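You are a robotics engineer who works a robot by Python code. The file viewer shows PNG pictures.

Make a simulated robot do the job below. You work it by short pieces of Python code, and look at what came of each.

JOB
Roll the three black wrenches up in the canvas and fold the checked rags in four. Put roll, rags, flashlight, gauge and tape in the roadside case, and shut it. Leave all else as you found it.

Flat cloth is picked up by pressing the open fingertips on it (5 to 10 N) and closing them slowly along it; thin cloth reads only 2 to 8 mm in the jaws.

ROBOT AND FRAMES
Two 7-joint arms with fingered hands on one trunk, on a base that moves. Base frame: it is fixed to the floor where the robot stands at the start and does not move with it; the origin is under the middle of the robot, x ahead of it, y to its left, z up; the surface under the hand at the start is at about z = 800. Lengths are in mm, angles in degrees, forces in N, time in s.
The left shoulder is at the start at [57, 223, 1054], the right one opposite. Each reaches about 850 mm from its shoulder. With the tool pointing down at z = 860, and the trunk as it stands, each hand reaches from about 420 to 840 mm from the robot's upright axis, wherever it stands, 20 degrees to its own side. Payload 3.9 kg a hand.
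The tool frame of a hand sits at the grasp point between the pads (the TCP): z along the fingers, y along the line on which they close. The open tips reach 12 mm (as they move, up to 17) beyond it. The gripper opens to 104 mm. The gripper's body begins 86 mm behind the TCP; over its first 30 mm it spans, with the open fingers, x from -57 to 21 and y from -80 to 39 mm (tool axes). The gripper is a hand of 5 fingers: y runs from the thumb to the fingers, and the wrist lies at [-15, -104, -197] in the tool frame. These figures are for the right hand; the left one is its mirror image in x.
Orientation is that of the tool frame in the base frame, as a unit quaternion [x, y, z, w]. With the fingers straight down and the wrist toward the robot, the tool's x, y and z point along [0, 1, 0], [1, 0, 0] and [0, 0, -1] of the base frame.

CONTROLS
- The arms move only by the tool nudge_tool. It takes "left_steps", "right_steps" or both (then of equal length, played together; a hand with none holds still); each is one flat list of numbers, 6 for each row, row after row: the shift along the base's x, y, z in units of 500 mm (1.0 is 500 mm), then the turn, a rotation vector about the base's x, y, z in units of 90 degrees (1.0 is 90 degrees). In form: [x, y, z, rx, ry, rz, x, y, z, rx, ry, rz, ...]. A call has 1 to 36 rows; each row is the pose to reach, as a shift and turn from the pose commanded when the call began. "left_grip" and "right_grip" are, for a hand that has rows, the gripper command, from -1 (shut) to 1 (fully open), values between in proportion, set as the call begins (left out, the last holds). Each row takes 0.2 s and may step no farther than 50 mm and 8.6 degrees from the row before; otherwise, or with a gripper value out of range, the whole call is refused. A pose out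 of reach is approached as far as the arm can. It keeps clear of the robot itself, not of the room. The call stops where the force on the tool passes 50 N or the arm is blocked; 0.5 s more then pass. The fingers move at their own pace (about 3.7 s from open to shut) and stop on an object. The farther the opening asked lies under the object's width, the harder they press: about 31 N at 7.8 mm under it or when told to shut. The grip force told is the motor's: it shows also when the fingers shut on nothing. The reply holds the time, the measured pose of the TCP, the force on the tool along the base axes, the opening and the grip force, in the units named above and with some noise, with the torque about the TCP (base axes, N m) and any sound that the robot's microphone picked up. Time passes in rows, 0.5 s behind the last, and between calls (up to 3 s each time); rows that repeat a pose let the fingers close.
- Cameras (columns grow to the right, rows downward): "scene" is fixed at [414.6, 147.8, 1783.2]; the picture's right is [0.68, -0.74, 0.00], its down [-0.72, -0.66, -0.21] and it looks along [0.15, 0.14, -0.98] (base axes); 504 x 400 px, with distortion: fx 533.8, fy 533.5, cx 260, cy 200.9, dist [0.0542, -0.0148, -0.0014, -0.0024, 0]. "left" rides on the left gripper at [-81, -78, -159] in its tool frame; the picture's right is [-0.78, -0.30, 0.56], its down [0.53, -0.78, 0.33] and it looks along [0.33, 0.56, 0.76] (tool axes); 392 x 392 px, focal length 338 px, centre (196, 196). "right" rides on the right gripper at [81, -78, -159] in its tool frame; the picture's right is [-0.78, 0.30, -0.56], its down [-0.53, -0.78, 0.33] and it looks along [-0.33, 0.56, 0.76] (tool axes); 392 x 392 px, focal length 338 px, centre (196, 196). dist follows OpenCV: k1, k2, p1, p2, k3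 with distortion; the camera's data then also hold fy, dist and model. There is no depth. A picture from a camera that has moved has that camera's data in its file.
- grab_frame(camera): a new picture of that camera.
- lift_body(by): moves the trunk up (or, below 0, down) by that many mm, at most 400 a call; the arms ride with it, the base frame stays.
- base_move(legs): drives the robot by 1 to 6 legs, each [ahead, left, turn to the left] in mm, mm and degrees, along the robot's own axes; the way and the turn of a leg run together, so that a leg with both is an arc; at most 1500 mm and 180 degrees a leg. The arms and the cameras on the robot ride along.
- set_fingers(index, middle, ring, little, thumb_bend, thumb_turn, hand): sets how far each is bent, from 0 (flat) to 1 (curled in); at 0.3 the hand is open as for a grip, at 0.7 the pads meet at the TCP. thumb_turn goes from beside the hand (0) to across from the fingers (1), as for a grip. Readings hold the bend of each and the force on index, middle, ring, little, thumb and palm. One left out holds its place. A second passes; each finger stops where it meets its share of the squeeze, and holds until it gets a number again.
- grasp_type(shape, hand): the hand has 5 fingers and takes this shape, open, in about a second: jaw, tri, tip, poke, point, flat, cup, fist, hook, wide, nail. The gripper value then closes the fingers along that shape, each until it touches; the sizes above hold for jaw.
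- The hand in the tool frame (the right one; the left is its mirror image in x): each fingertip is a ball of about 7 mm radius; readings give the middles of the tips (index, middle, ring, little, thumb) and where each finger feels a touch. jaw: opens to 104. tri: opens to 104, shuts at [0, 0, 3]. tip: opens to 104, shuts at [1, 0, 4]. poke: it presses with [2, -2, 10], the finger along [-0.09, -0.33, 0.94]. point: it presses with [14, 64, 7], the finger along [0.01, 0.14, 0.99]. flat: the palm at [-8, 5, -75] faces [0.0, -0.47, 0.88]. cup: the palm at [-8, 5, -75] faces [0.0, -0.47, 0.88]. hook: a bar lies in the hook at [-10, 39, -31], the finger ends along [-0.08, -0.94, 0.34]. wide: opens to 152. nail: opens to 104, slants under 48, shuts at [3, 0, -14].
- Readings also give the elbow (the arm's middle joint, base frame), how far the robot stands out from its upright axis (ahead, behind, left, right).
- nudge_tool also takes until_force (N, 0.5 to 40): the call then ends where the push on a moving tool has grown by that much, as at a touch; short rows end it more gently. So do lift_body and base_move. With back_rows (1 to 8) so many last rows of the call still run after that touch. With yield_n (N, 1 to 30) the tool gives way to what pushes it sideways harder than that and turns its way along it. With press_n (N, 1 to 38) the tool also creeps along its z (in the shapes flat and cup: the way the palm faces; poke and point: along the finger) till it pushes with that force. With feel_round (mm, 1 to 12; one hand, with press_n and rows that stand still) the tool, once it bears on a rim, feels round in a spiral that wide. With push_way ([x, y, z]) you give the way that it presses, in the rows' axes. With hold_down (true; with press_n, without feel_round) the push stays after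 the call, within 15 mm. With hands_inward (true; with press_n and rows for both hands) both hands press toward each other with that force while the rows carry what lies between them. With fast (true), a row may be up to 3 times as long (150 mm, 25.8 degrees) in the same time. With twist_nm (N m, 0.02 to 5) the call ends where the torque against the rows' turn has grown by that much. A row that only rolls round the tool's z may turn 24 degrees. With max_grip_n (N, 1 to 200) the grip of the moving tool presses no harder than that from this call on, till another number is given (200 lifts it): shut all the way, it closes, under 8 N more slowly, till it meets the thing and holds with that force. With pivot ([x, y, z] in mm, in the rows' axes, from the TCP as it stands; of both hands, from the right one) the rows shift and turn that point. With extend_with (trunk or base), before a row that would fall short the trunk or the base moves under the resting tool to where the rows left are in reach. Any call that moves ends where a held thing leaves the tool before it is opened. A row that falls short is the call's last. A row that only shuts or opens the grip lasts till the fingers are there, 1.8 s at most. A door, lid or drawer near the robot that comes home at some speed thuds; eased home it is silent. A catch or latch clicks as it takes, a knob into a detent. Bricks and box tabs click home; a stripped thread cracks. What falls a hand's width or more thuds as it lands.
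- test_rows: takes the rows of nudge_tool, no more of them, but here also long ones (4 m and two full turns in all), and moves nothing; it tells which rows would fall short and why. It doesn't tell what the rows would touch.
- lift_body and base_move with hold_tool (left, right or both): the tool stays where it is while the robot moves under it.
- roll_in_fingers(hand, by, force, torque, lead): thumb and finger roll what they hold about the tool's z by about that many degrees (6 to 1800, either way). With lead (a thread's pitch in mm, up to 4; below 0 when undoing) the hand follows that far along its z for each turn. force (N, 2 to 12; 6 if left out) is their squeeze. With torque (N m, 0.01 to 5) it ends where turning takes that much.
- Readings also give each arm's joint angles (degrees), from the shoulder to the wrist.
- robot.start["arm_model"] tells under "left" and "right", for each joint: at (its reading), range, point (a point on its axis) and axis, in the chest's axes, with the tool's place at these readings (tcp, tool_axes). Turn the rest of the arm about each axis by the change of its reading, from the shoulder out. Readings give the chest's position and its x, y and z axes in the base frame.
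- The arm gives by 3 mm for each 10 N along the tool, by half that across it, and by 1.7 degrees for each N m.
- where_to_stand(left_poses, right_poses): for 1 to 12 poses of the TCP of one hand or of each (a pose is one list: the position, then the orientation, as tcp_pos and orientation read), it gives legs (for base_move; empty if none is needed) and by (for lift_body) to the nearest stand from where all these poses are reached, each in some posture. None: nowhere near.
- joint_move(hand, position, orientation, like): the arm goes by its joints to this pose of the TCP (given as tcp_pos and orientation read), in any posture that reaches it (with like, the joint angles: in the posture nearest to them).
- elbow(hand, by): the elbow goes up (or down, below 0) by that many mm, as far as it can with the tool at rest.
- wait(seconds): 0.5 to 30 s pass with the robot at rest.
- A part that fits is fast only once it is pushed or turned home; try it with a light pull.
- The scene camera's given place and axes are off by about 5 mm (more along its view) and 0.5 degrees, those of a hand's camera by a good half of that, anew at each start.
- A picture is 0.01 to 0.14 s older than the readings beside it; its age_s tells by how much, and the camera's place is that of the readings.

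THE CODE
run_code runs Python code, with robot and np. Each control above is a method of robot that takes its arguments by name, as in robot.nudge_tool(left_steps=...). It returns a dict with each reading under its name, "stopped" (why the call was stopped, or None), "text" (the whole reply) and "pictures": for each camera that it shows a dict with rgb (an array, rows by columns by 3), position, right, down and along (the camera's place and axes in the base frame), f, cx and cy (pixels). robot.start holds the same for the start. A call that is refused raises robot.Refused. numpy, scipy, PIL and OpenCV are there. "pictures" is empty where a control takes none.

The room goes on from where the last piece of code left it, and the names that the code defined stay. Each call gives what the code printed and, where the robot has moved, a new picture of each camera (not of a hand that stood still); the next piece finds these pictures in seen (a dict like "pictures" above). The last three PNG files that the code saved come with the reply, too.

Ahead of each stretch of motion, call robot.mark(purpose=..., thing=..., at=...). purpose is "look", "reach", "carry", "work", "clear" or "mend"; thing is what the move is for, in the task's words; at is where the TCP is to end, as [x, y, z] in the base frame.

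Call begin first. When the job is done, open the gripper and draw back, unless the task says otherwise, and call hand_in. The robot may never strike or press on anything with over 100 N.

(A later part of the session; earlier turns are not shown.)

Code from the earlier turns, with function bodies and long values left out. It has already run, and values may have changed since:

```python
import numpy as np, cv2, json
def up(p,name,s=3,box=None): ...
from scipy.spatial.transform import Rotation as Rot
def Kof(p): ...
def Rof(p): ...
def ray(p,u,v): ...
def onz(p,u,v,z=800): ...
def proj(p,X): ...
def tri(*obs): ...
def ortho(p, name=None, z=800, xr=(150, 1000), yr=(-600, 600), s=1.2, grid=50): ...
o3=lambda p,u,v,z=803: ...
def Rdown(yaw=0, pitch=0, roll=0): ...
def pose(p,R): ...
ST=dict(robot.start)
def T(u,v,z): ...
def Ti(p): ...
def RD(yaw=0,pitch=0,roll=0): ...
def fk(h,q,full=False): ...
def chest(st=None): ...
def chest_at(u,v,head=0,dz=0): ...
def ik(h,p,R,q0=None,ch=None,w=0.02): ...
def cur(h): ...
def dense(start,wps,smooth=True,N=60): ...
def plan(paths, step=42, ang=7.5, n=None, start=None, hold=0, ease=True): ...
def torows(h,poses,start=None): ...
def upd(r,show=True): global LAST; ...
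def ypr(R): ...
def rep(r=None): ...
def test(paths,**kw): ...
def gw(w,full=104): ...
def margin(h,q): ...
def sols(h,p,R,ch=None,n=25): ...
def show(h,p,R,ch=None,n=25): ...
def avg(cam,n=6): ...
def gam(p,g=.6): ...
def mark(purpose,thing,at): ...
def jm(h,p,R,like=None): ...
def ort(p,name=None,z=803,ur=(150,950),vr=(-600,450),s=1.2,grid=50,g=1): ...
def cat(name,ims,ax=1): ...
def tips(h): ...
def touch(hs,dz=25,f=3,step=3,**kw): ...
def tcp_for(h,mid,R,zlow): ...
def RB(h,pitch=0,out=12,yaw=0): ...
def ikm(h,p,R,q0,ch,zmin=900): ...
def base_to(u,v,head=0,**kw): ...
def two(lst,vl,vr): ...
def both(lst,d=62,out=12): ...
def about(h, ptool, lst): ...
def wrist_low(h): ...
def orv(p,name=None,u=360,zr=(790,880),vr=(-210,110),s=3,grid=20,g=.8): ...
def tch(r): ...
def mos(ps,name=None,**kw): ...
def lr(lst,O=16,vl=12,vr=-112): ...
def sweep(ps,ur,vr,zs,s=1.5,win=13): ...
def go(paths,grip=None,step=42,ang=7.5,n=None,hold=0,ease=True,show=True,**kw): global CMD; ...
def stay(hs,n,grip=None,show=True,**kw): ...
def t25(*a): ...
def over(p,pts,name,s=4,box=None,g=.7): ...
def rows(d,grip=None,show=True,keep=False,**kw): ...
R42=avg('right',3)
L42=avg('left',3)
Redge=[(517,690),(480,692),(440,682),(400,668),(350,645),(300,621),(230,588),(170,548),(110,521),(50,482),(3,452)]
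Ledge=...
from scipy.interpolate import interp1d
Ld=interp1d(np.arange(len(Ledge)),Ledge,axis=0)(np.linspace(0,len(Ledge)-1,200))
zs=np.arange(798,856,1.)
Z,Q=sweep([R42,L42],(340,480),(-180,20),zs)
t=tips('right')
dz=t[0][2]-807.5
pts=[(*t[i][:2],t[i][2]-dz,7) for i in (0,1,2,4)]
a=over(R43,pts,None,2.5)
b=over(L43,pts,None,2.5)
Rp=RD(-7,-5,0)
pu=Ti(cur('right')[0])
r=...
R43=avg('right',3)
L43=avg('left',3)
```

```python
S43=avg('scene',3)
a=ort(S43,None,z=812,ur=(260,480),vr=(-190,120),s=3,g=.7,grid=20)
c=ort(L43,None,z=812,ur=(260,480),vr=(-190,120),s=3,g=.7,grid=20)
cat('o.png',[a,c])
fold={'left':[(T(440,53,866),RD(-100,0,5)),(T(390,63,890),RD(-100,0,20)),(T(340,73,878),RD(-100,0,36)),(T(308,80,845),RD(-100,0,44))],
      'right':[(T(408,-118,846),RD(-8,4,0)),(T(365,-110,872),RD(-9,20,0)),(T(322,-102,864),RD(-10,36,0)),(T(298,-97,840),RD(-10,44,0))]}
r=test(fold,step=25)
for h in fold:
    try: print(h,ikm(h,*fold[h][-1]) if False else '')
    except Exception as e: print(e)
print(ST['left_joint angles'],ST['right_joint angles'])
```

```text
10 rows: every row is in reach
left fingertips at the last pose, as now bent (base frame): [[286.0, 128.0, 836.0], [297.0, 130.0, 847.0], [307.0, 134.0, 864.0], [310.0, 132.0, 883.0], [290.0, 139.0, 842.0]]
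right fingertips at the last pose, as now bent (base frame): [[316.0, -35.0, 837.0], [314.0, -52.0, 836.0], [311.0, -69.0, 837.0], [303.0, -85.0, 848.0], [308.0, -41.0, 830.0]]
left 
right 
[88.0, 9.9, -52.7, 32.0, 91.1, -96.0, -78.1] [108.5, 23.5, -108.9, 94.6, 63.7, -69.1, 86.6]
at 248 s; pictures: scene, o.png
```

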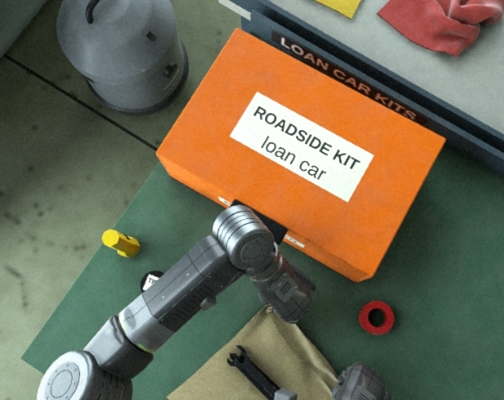

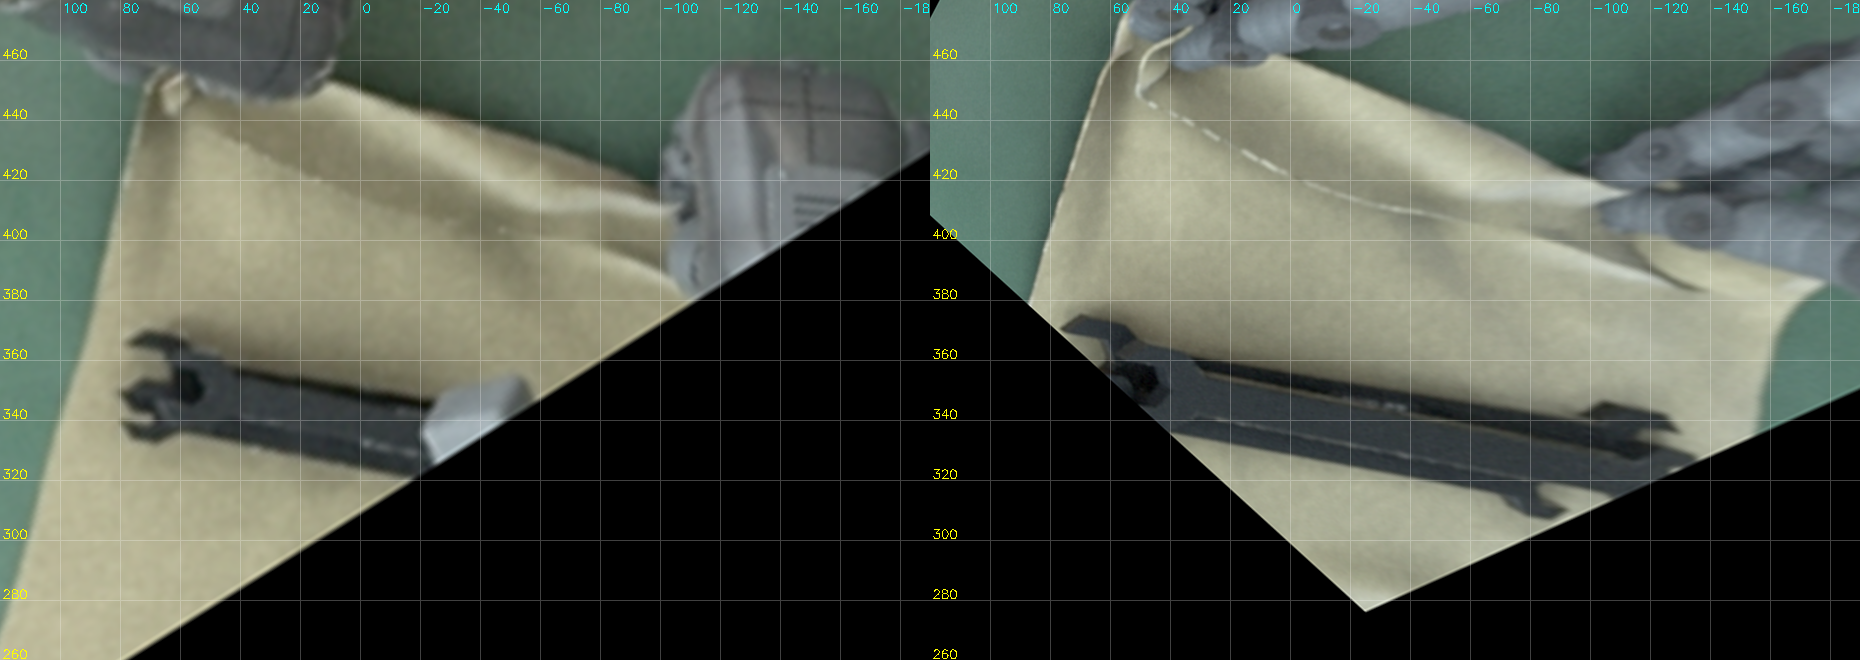

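```python
fold={'left':[(T(440,53,865),RD(-100,0,5)),(T(390,63,888),RD(-100,0,20)),(T(340,73,876),RD(-100,0,36)),(T(306,80,843),RD(-100,0,44))],
      'right':[(T(403,-117,842),RD(-8,4,0)),(T(365,-110,867),RD(-9,20,0)),(T(322,-102,859),RD(-9,36,0)),(T(296,-97,837),RD(-9,44,0))]}
mark('work','canvas',T(296,-97,837))
r=go(fold,step=22)
print(wrist_low('left'),wrist_low('right'),Ti(ST['left_elbow']),Ti(ST['right_elbow']))
R44=avg('right',3);L44=avg('left',3);S44=avg('scene',3)
up(gam(R44,.8),'r.png',2.5);up(gam(L44,.8),'l.png',2.5);up(S44,'s.png',4,box=(130,250,400,400))
```

```text
t 251.0 stopped: None
  L uvz [305.3  80.3 844. ] ypr [-99.9   0.   44. ] F [-1.5, 1.6, -0.4] w 0.0 g 31.3 ff [0.0, 0.0, 0.1, 0.0, 0.0, 0.1]
  R uvz [295.7 -97.1 834.6] ypr [-9.  43.8 -0. ] F [0.5, 0.2, 0.5] w 0.0 g 31.1 ff [0.0, 0.1, 0.0, 0.0, 0.0, 0.0]
   ["left joints allow a turn about the tool's z of: [220.0, -100.0]", "right joints allow a turn about the tool's z of: [10.0, -120.0]"]
(array([198., 204., 998.]), 956) (array([ 83., -80., 906.]), 847) [ 24.5 436.7 908. ] [ 212.2 -230.8 1135. ]
at 251 s; pictures: scene, right, left, r.png, l.png, s.png
```

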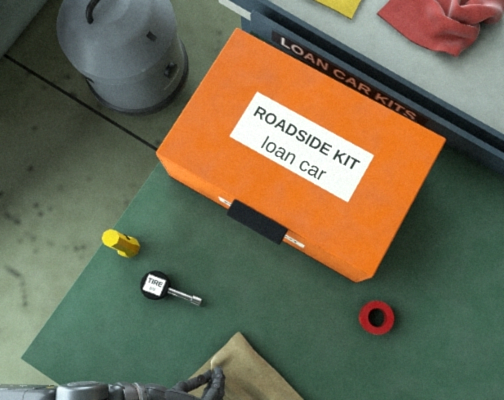

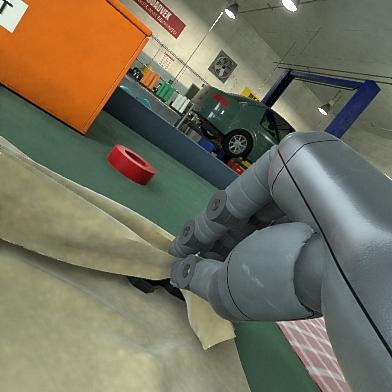

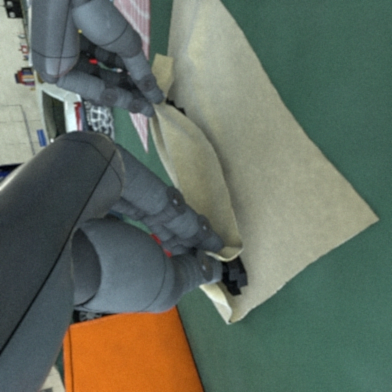

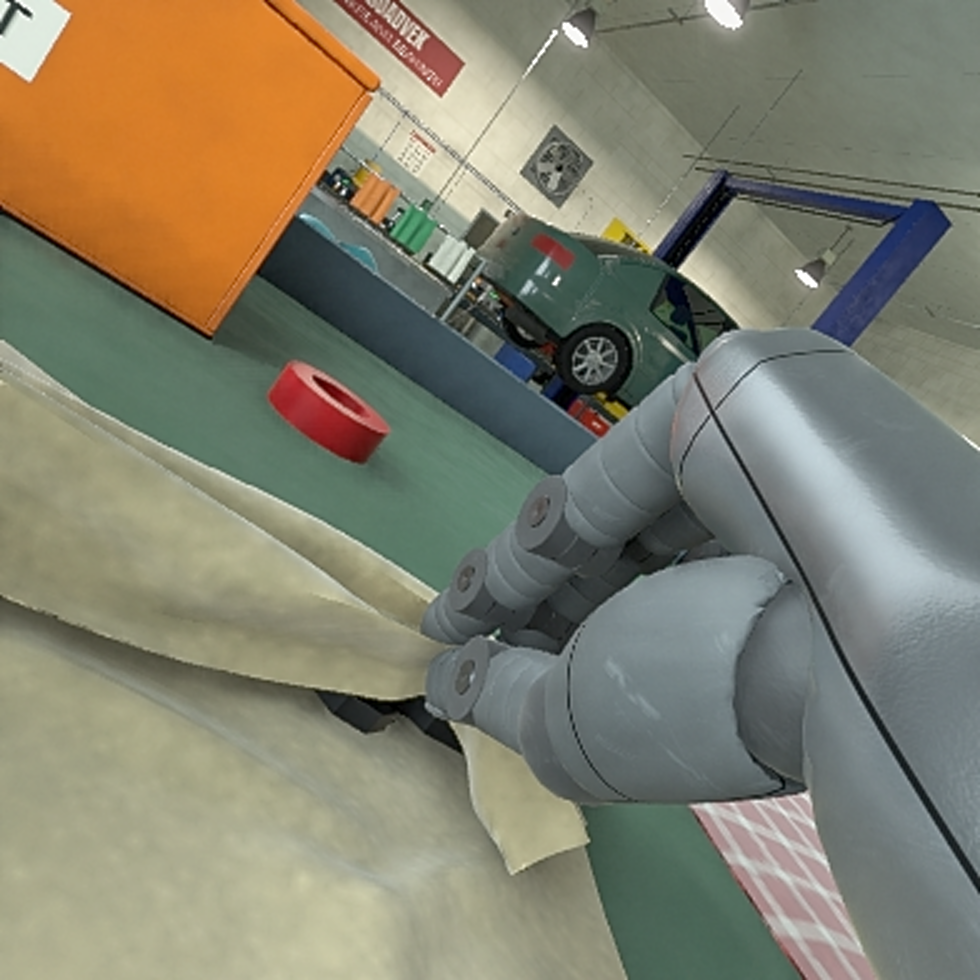

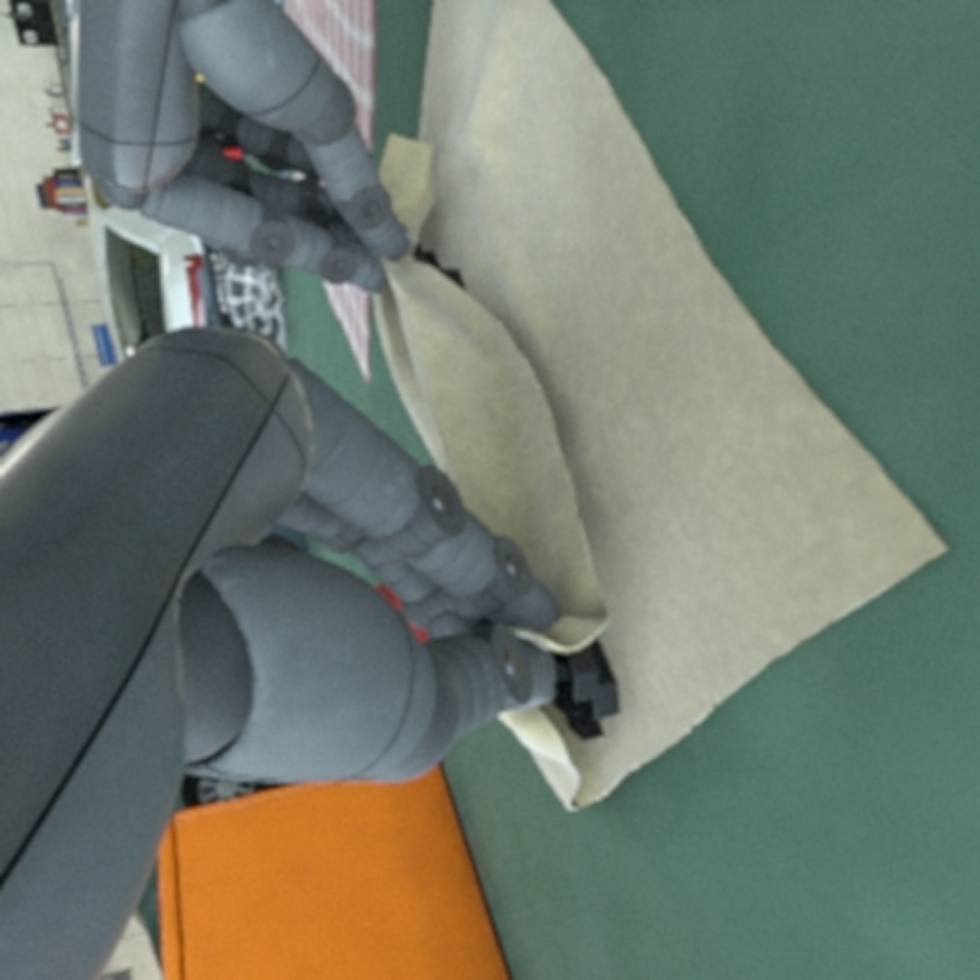

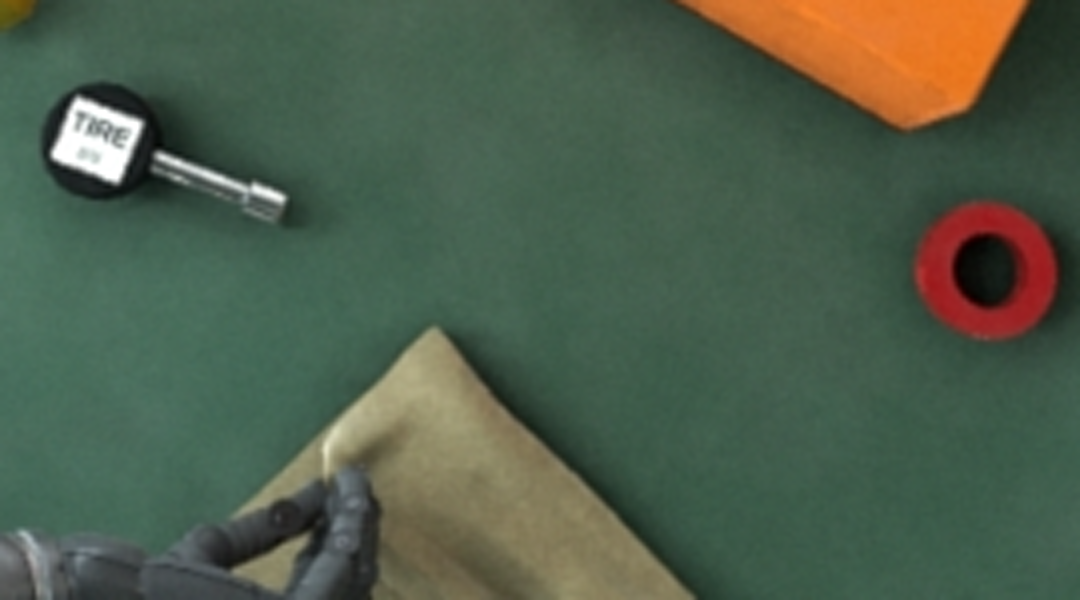

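```python
print('w1 head',t25((R44,365,731),(L44,457,270)))
print('hem corner',t25((R44,513,872),(L44,433,143)),t25((R44,587,843),(L44,390,135)))
def curve(pa,A,pb,B,zr=(795,880)):
    B=np.array(B,float);Bd=interp1d(np.arange(len(B)),B,axis=0)(np.linspace(0,len(B)-1,200))
    for q in A:
        res=[t25((pa,*q),(pb,*l)) for l in Bd]
        k=int(np.argmin([r[1][0]+(0 if zr[0]<r[0][2]<zr[1] else 50) for r in res]));print(q,res[k],Bd[k].round())
curve(R44,[(390,700),(320,689),(230,670),(120,635),(3,596)],L44,[(415,258),(465,290),(505,325),(540,385),(565,460),(585,540),(606,615)])
print('loop left',Ti(onz(L44,573/2.5,805/2.5,808)),Ti(onz(S44,238.5,331.5,808)))
print('heads left',Ti(onz(L44,598/2.5,736/2.5,803)),Ti(onz(L44,617/2.5,712/2.5,803)))
print('near-left corner',Ti(onz(L44,947/2.5,548/2.5,802)))
a=ort(S44,None,z=812,ur=(150,450),vr=(-200,160),s=2.4,g=.8,grid=20)
c=ort(L44,None,z=803,ur=(150,450),vr=(-200,160),s=2.4,g=.8,grid=20)
cat('o.png',[a,c])
```

```text
w1 head (array([303.8, -91.8, 800.6]), [1.2, 1.2])
hem corner (array([ 266.8, -120. ,  805.2]), [0.8, 0.8]) (array([ 268.4, -132.7,  818. ]), [1.3, 1.3])
(390, 700) (array([306.5, -93.9, 807.9]), [0.1, 0.1]) [439. 273.]
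(320, 689) (array([301.6, -74.5, 806. ]), [0.1, 0.1]) [460. 287.]
(230, 670) (array([299. , -53.5, 802.9]), [0.0, 0.0]) [488. 310.]
(120, 635) (array([294.7, -29.3, 803.3]), [0.0, 0.0]) [512. 337.]
(3, 596) (array([294.3,  -8. , 802.9]), [1.0, 1.0]) [534. 375.]
loop left [395.3  80.4 808. ] [387.4  86.4 808. ]
heads left [367.3  74.6 803. ] [348.9  78.4 803. ]
near-left corner [231.4 129.4 802. ]
at 251 s; pictures: o.png
```

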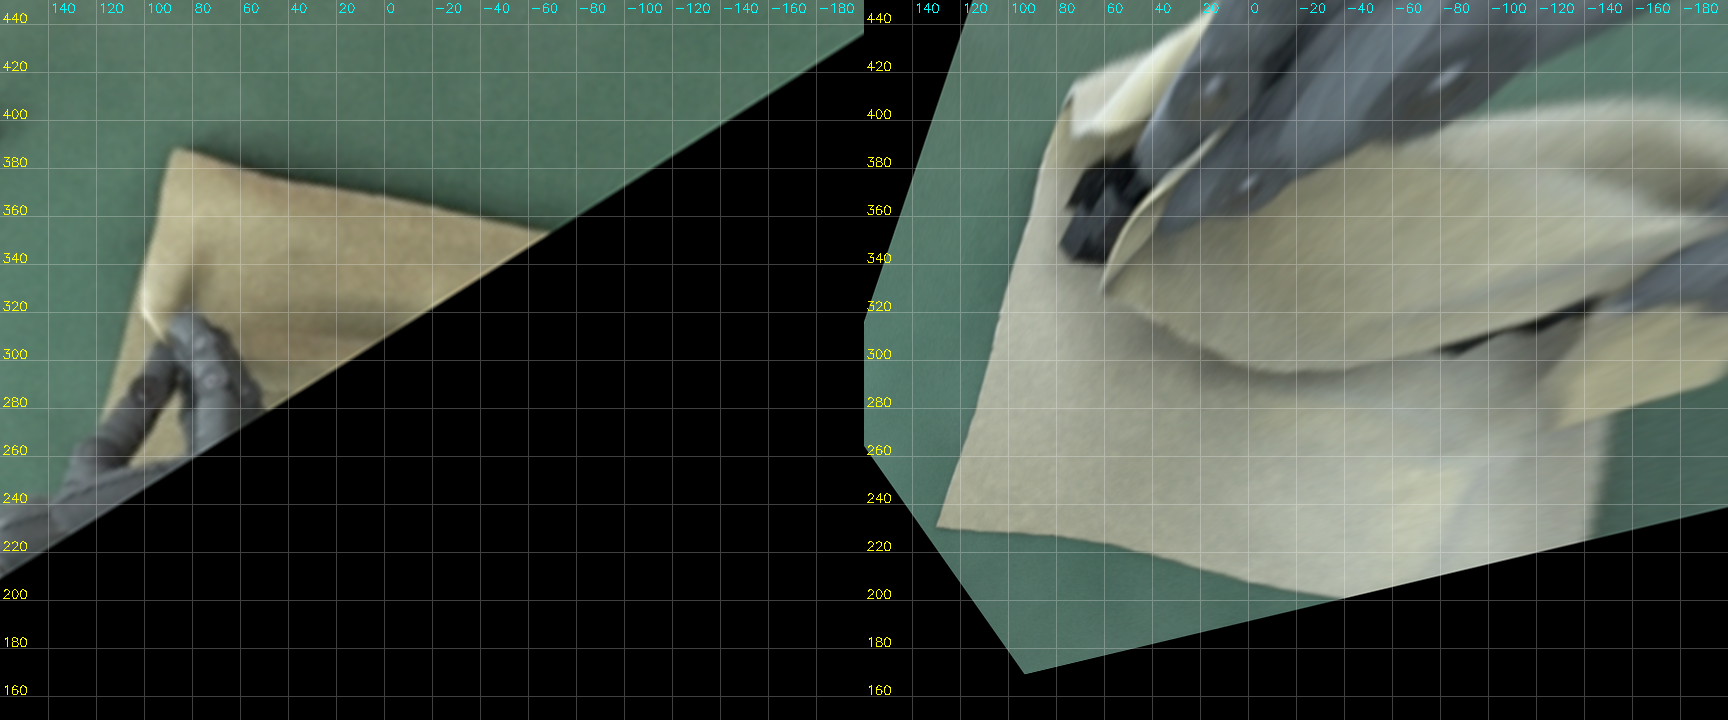

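```python
r=go({'left':[(T(342,72,843),RD(-100,0,24))],'right':[(T(323,-101,833),RD(-9,22,0))]},step=10,ang=5)
R45=avg('right',3);L45=avg('left',3);S45=avg('scene',3)
up(gam(R45,.8),'r.png',2.5);up(gam(L45,.8),'l.png',2.5);up(S45,'s.png',4,box=(130,250,400,400))
```

```text
t 252.9 stopped: None
  L uvz [342.3  72.4 842.5] ypr [-99.9   0.1  24.1] F [-0.7, 0.7, -0.2] w 0.0 g 30.7 ff [0.0, 0.1, 0.0, 0.0, 0.0, 0.0]
  R uvz [323.  -99.9 833.3] ypr [-8.8 21.9 -0. ] F [0.0, 0.0, 0.2] w 0.0 g 30.6 ff [0.0, 0.0, 0.0, 0.0, 0.1, 0.0]
   ["left joints allow a turn about the tool's z of: [160.0, -160.0]", "right joints allow a turn about the tool's z of: [60.0, -90.0]"]
at 253 s; pictures: scene, right, left, r.png, l.png, s.png
```

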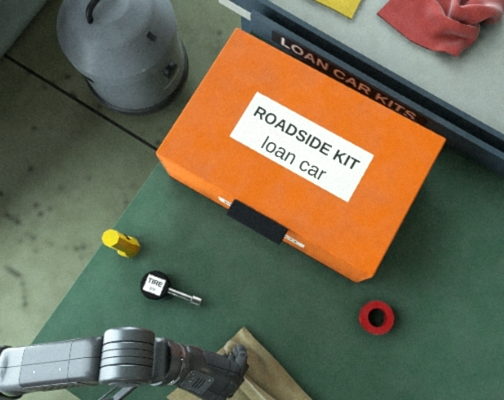

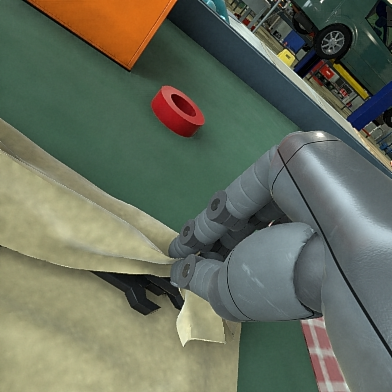

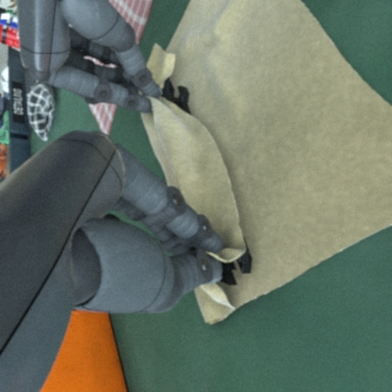

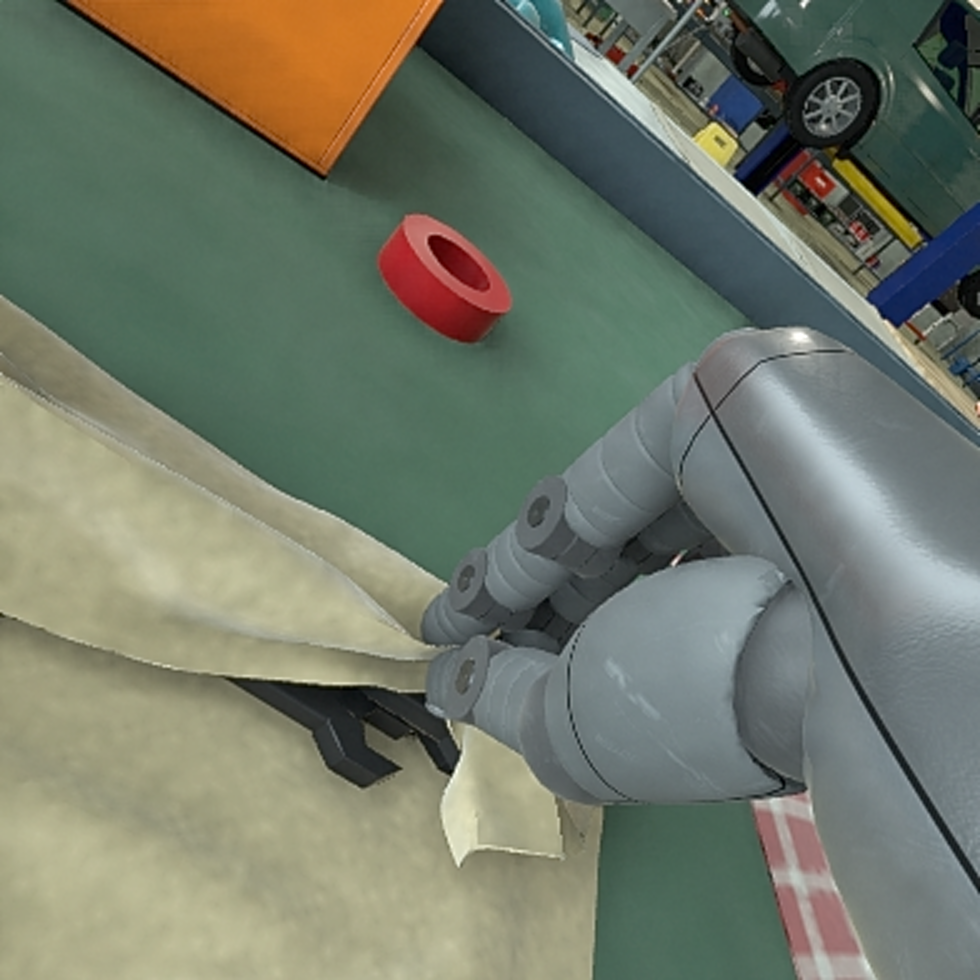

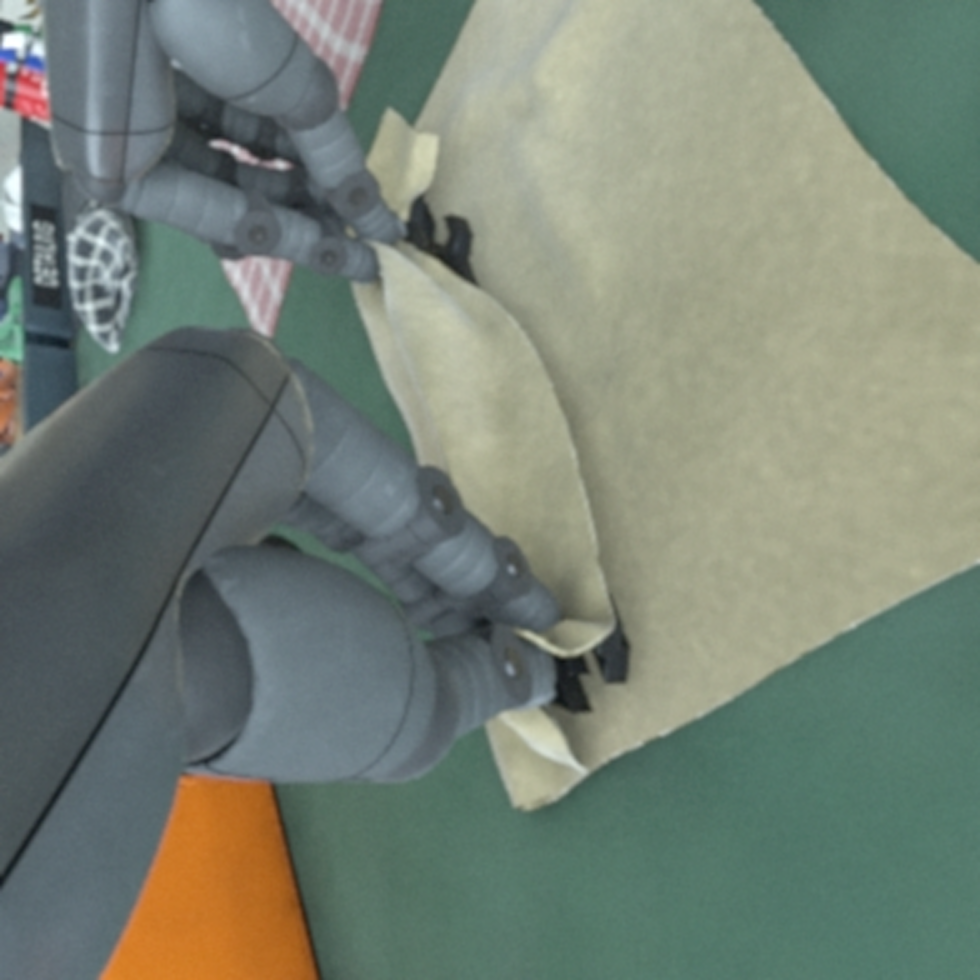

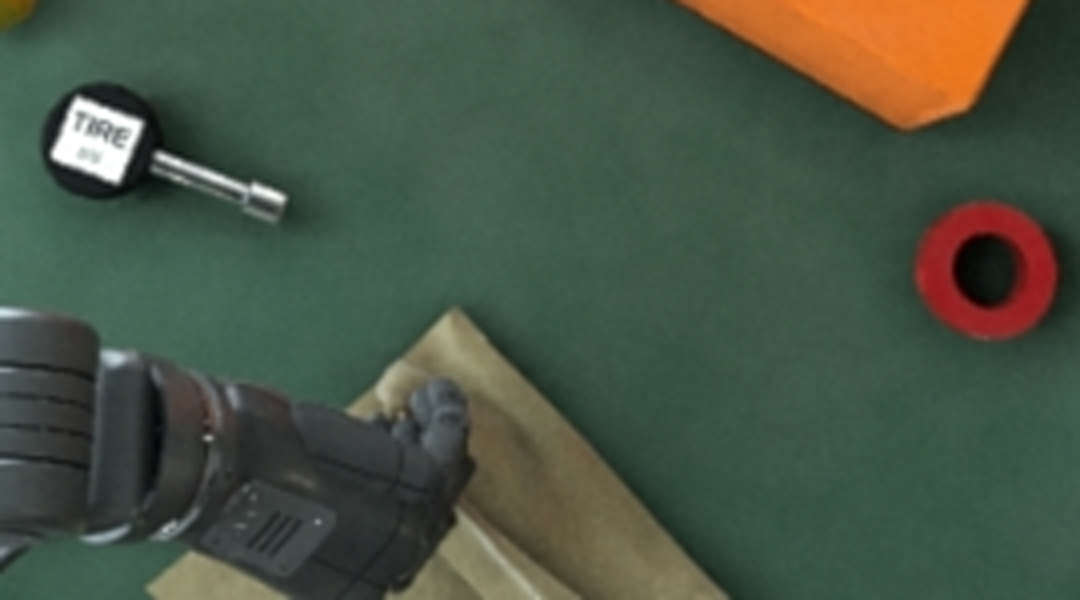

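```python
print('w1 right near prong',t25((R45,400,768),(L45,449,218)))
curve(R45,[(390,690),(300,686),(230,679),(120,657),(3,614)],L45,[(405,241),(440,262),(478,288),(515,320),(545,370),(570,440),(592,530),(612,620)])
print('heads left',Ti(onz(L45,627/2.5,680/2.5,803)),Ti(onz(L45,627/2.5,650/2.5,803)),Ti(onz(L45,590/2.5,710/2.5,803)))
a=ort(S45,None,z=812,ur=(220,450),vr=(-170,130),s=2.2,g=.8,grid=20)
b=ort(R45,None,z=806,ur=(220,450),vr=(-170,130),s=2.2,g=.7,grid=20)
c=ort(L45,None,z=806,ur=(220,450),vr=(-170,130),s=2.2,g=.7,grid=20)
cat('o.png',[a,b,c]);up(gam(L45,.55),'l.png',8,box=(190,220,280,330))
```

```text
w1 right near prong (array([307.5, -99.4, 804. ]), [0.0, 0.0])
(390, 690) (array([318.1, -88.6, 814.9]), [0.0, 0.0]) [421. 251.]
(300, 686) (array([315.4, -69.7, 808.4]), [0.0, 0.0]) [458. 274.]
(230, 679) (array([314.3, -55.7, 803.8]), [0.0, 0.0]) [486. 295.]
(120, 657) (array([309.9, -32.7, 805. ]), [0.4, 0.4]) [515. 320.]
(3, 614) (array([299.1,  -9.6, 821.4]), [0.9, 0.9]) [515. 320.]
heads left [348.3  78.1 803. ] [343.2  72.7 803. ] [364.7  75.  803. ]
at 253 s; pictures: o.png, l.png
```

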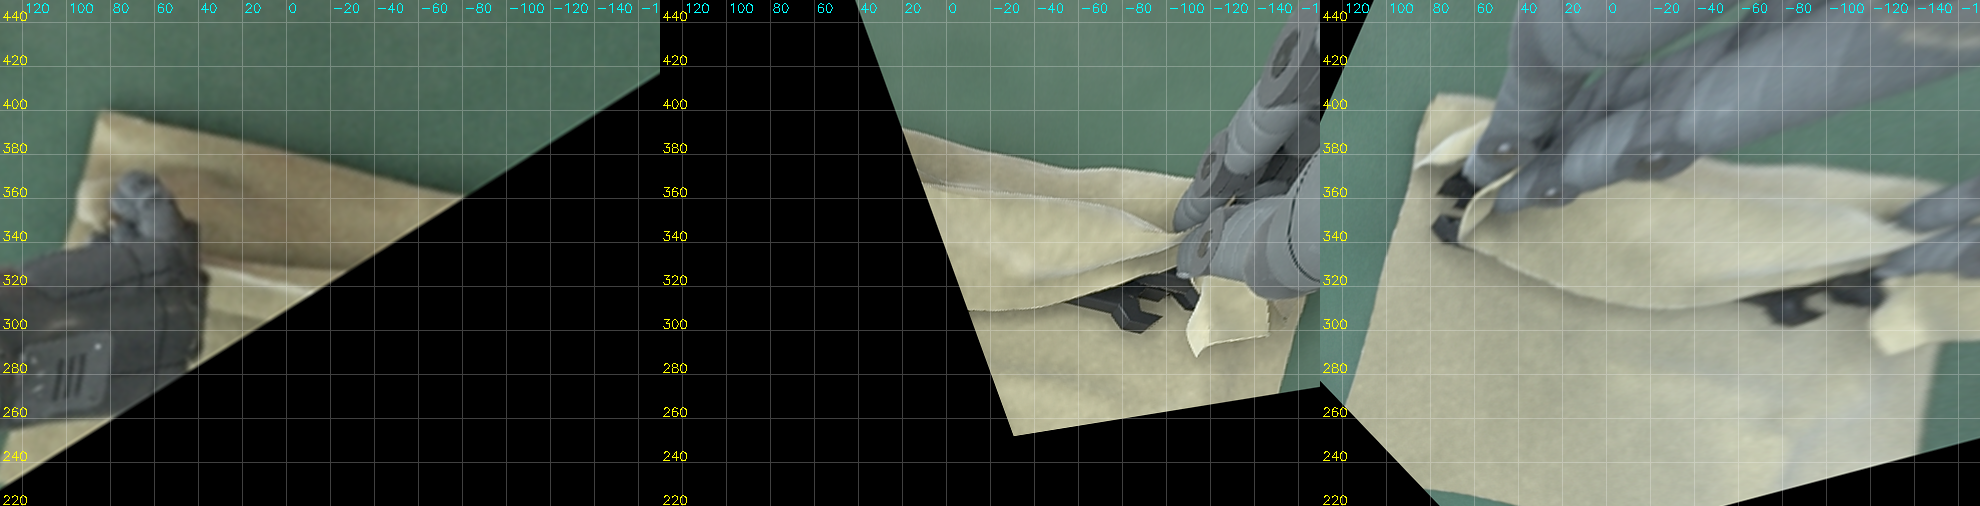

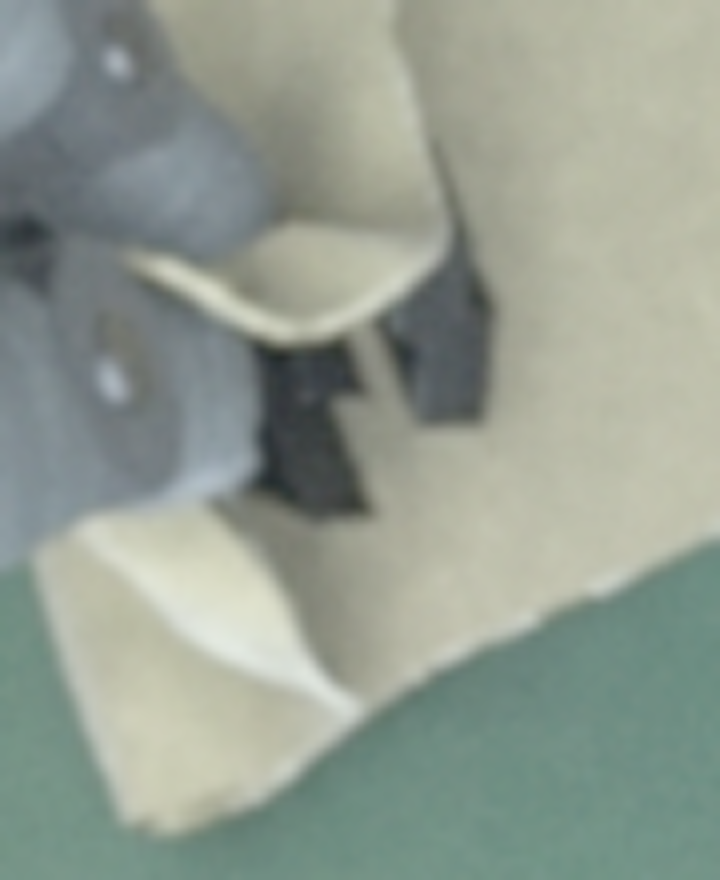

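```python
r=go({'left':[(T(337,73,840),RD(-100,0,24))],'right':[(T(311,-98,829),RD(-9,22,0))]},step=8,show=False)
mark('clear','canvas',T(305,-90,870))
r=stay(['left','right'],4,gw(34),show=False)
mark('reach','canvas',T(350,-42,870))
pth={'left':[(T(325,75,868),RD(-100,0,26)),(T(290,70,875),RD(-101,0,32)),(T(255,60,850),RD(-102,0,36))],
     'right':[(T(298,-96,860),RD(-9,20,0)),(T(318,-72,880),RD(-9,10,0)),(T(348,-44,872),RD(-10,0,0))]}
r=go(pth,grip={'left':gw(70),'right':1},step=20,ang=5)
R46=avg('right',3);L46=avg('left',3);S46=avg('scene',3)
up(gam(R46,.8),'r.png',2.5);up(gam(L46,.8),'l.png',2.5)
a=ort(S46,None,z=812,ur=(180,450),vr=(-170,130),s=2.2,g=.8,grid=20)
b=ort(R46,None,z=806,ur=(180,450),vr=(-170,130),s=2.2,g=.7,grid=20)
c=ort(L46,None,z=806,ur=(180,450),vr=(-170,130),s=2.2,g=.7,grid=20)
cat('o.png',[a,b,c]);print(tips('left'),tips('right'))
```

```text
t 257.7 stopped: None
  L uvz [255.1  59.6 849.5] ypr [-102.4   -0.1   35.8] F [-1.1, 1.4, -0.2] w 69.5 g 0.1 ff [0.1, 0.0, 0.0, 0.1, 0.0, 0.1]
  R uvz [348.4 -43.2 871.8] ypr [-9.8  0.3 -0. ] F [-0.1, 0.1, -0.3] w 103.7 g 0.1 ff [0.0, 0.0, 0.0, 0.0, 0.1, 0.0]
   ["left joints allow a turn about the tool's z of: [100.0, -30.0]", "right joints allow a turn about the tool's z of: [110.0, -230.0]"]
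[[243.7  19.5 842.2]
 [257.1  15.8 852.7]
 [269.3  13.3 865.2]
 [272.9  13.3 883.6]
 [265.6 100.5 846.8]] [[406.5 -46.9 868.5]
 [405.  -64.1 868.3]
 [401.8 -79.4 871.9]
 [396.7 -96.  891. ]
 [289.2 -32.8 869.7]]
at 258 s; pictures: scene, right, left, r.png, l.png, o.png
```

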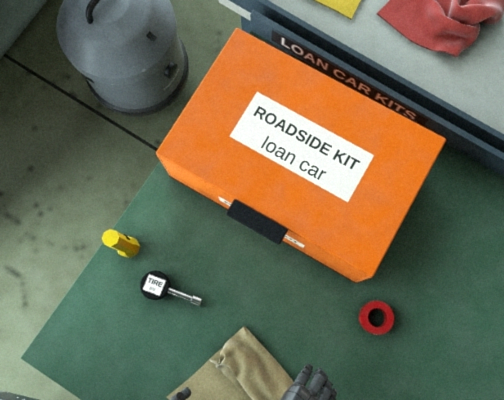

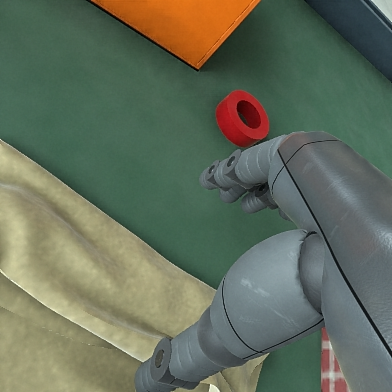

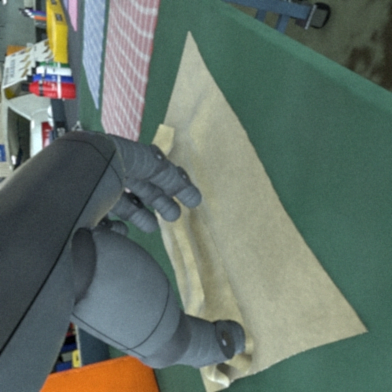

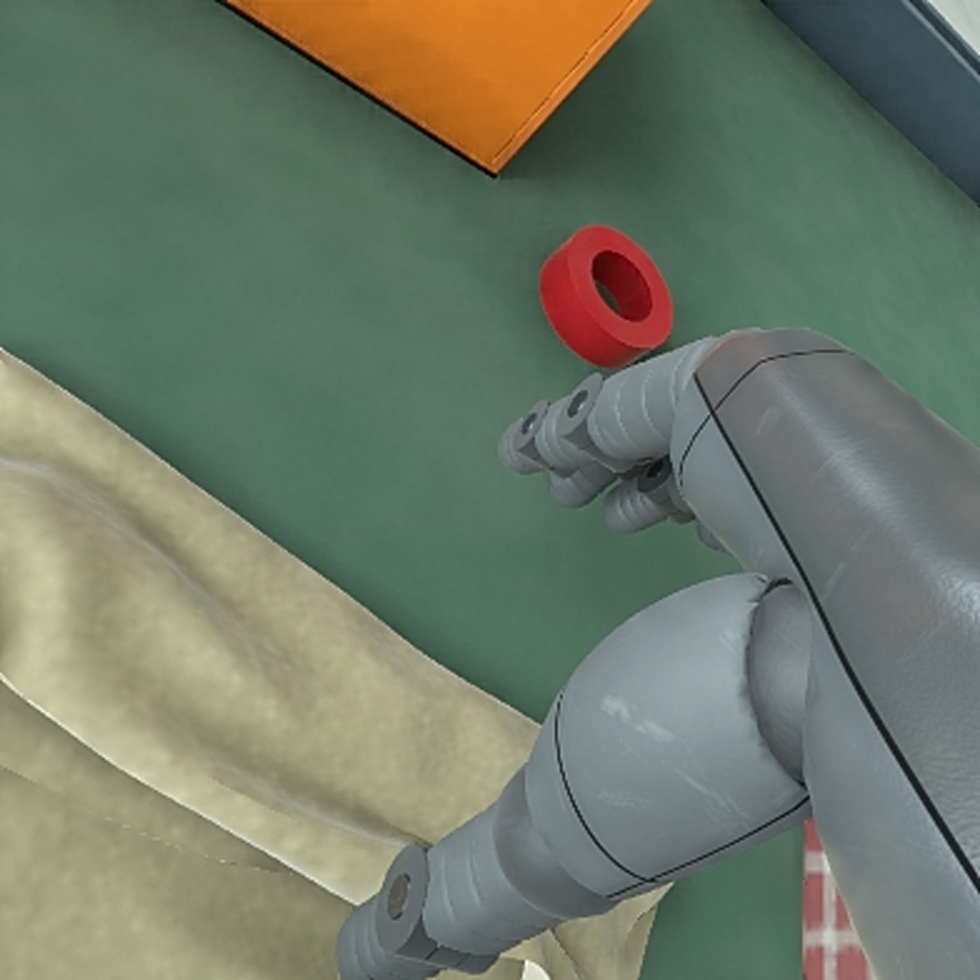

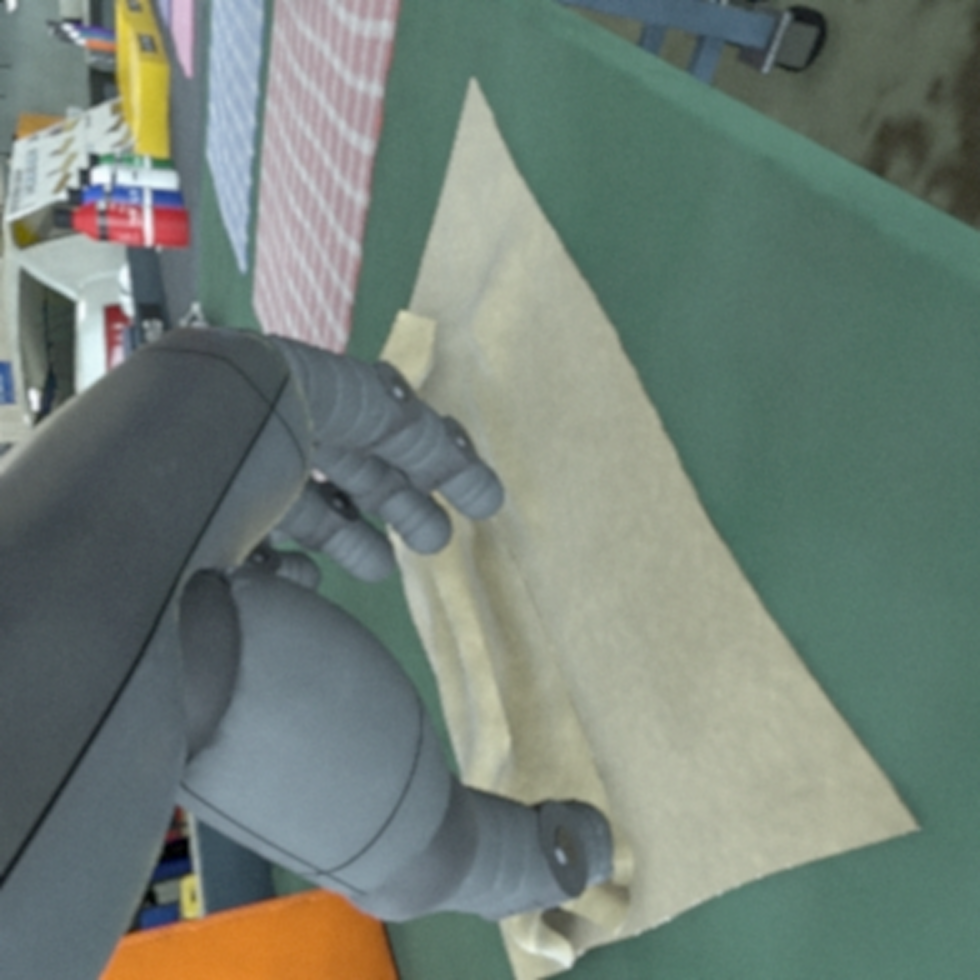

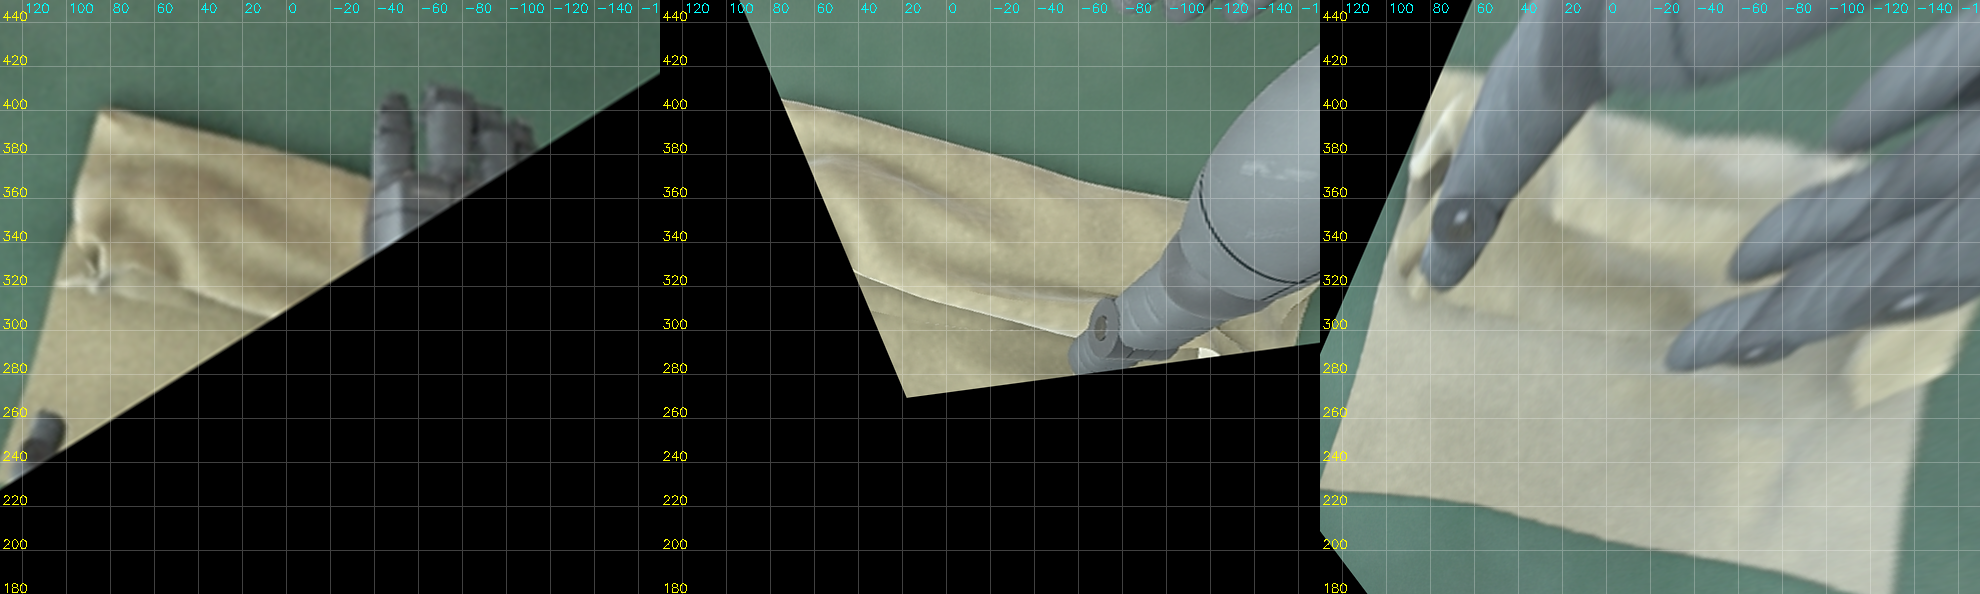

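```python
def axes(psi):
    a=np.radians(psi);return np.array([-np.sin(a),np.cos(a),0]),np.array([np.cos(a),np.sin(a),0])
ex,ey=axes(-12)
Rl=Rot.from_rotvec(np.radians(-3.2)*(T(*ey)-T(0,0,0)))*RD(-102,0,36)
Rr=RD(-12,-2,0)
th=np.array(ST['right_fingertips'][4])
pr=T(285,-27,812.3)-Rr.apply(th)
print(Ti(pr))
mark('work','canvas',pr)
r=go({'left':[(T(253,56,822),Rl)],'right':[(pr+[0,0,12],Rr)]},step=18,show=False)
r=go({'left':[(T(253,56,810),Rl)],'right':[(pr,Rr)]},step=3,until_force=4,ease=False)
print(tips('left')[[0,4]],tips('right')[[0,1,4]]);tch(r)
R47=avg('right',3);L47=avg('left',3)
up(gam(R47,.8),'r.png',2.5);up(gam(L47,.8),'l.png',2.5)
```

```text
[343.8 -39.6 812. ]
t 260.9 stopped: stopped in row 5 (left hand): the force on the tool changed by as much as was asked; the commanded pose now lies on the row's line, as far along as the tool got
  L uvz [252.9  55.9 813.1] ypr [-99.7   3.7  36. ] F [-0.8, 1.3, 0.8] w 69.3 g 0.0 ff [0.0, 0.0, 0.1, 0.0, 1.1, 0.0]
  R uvz [344.6 -39.8 814.1] ypr [-11.9  -1.9  -0.2] F [-0.2, 0.0, 0.0] w 103.7 g 0.1 ff [0.0, 0.0, 0.0, 0.0, 0.0, 0.1]
   ["left joints allow a turn about the tool's z of: [100.0, -50.0]", "right joints allow a turn about the tool's z of: [100.0, -230.0]", "stopped in row 5 (left hand): the force on the tool changed by as much as was asked; the commanded pose now lies on the row's line, as far along as the tool got"]
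[[241.8  15.4 808. ]
 [264.3  96.5 808.9]] [[402.4 -45.5 808.5]
 [400.2 -62.8 808.3]
 [285.8 -27.2 814.3]]
['left_touch: [-, -, -, -, [-1.7, -47.9, 11.5]]']
at 261 s; pictures: scene, right, left, r.png, l.png
```

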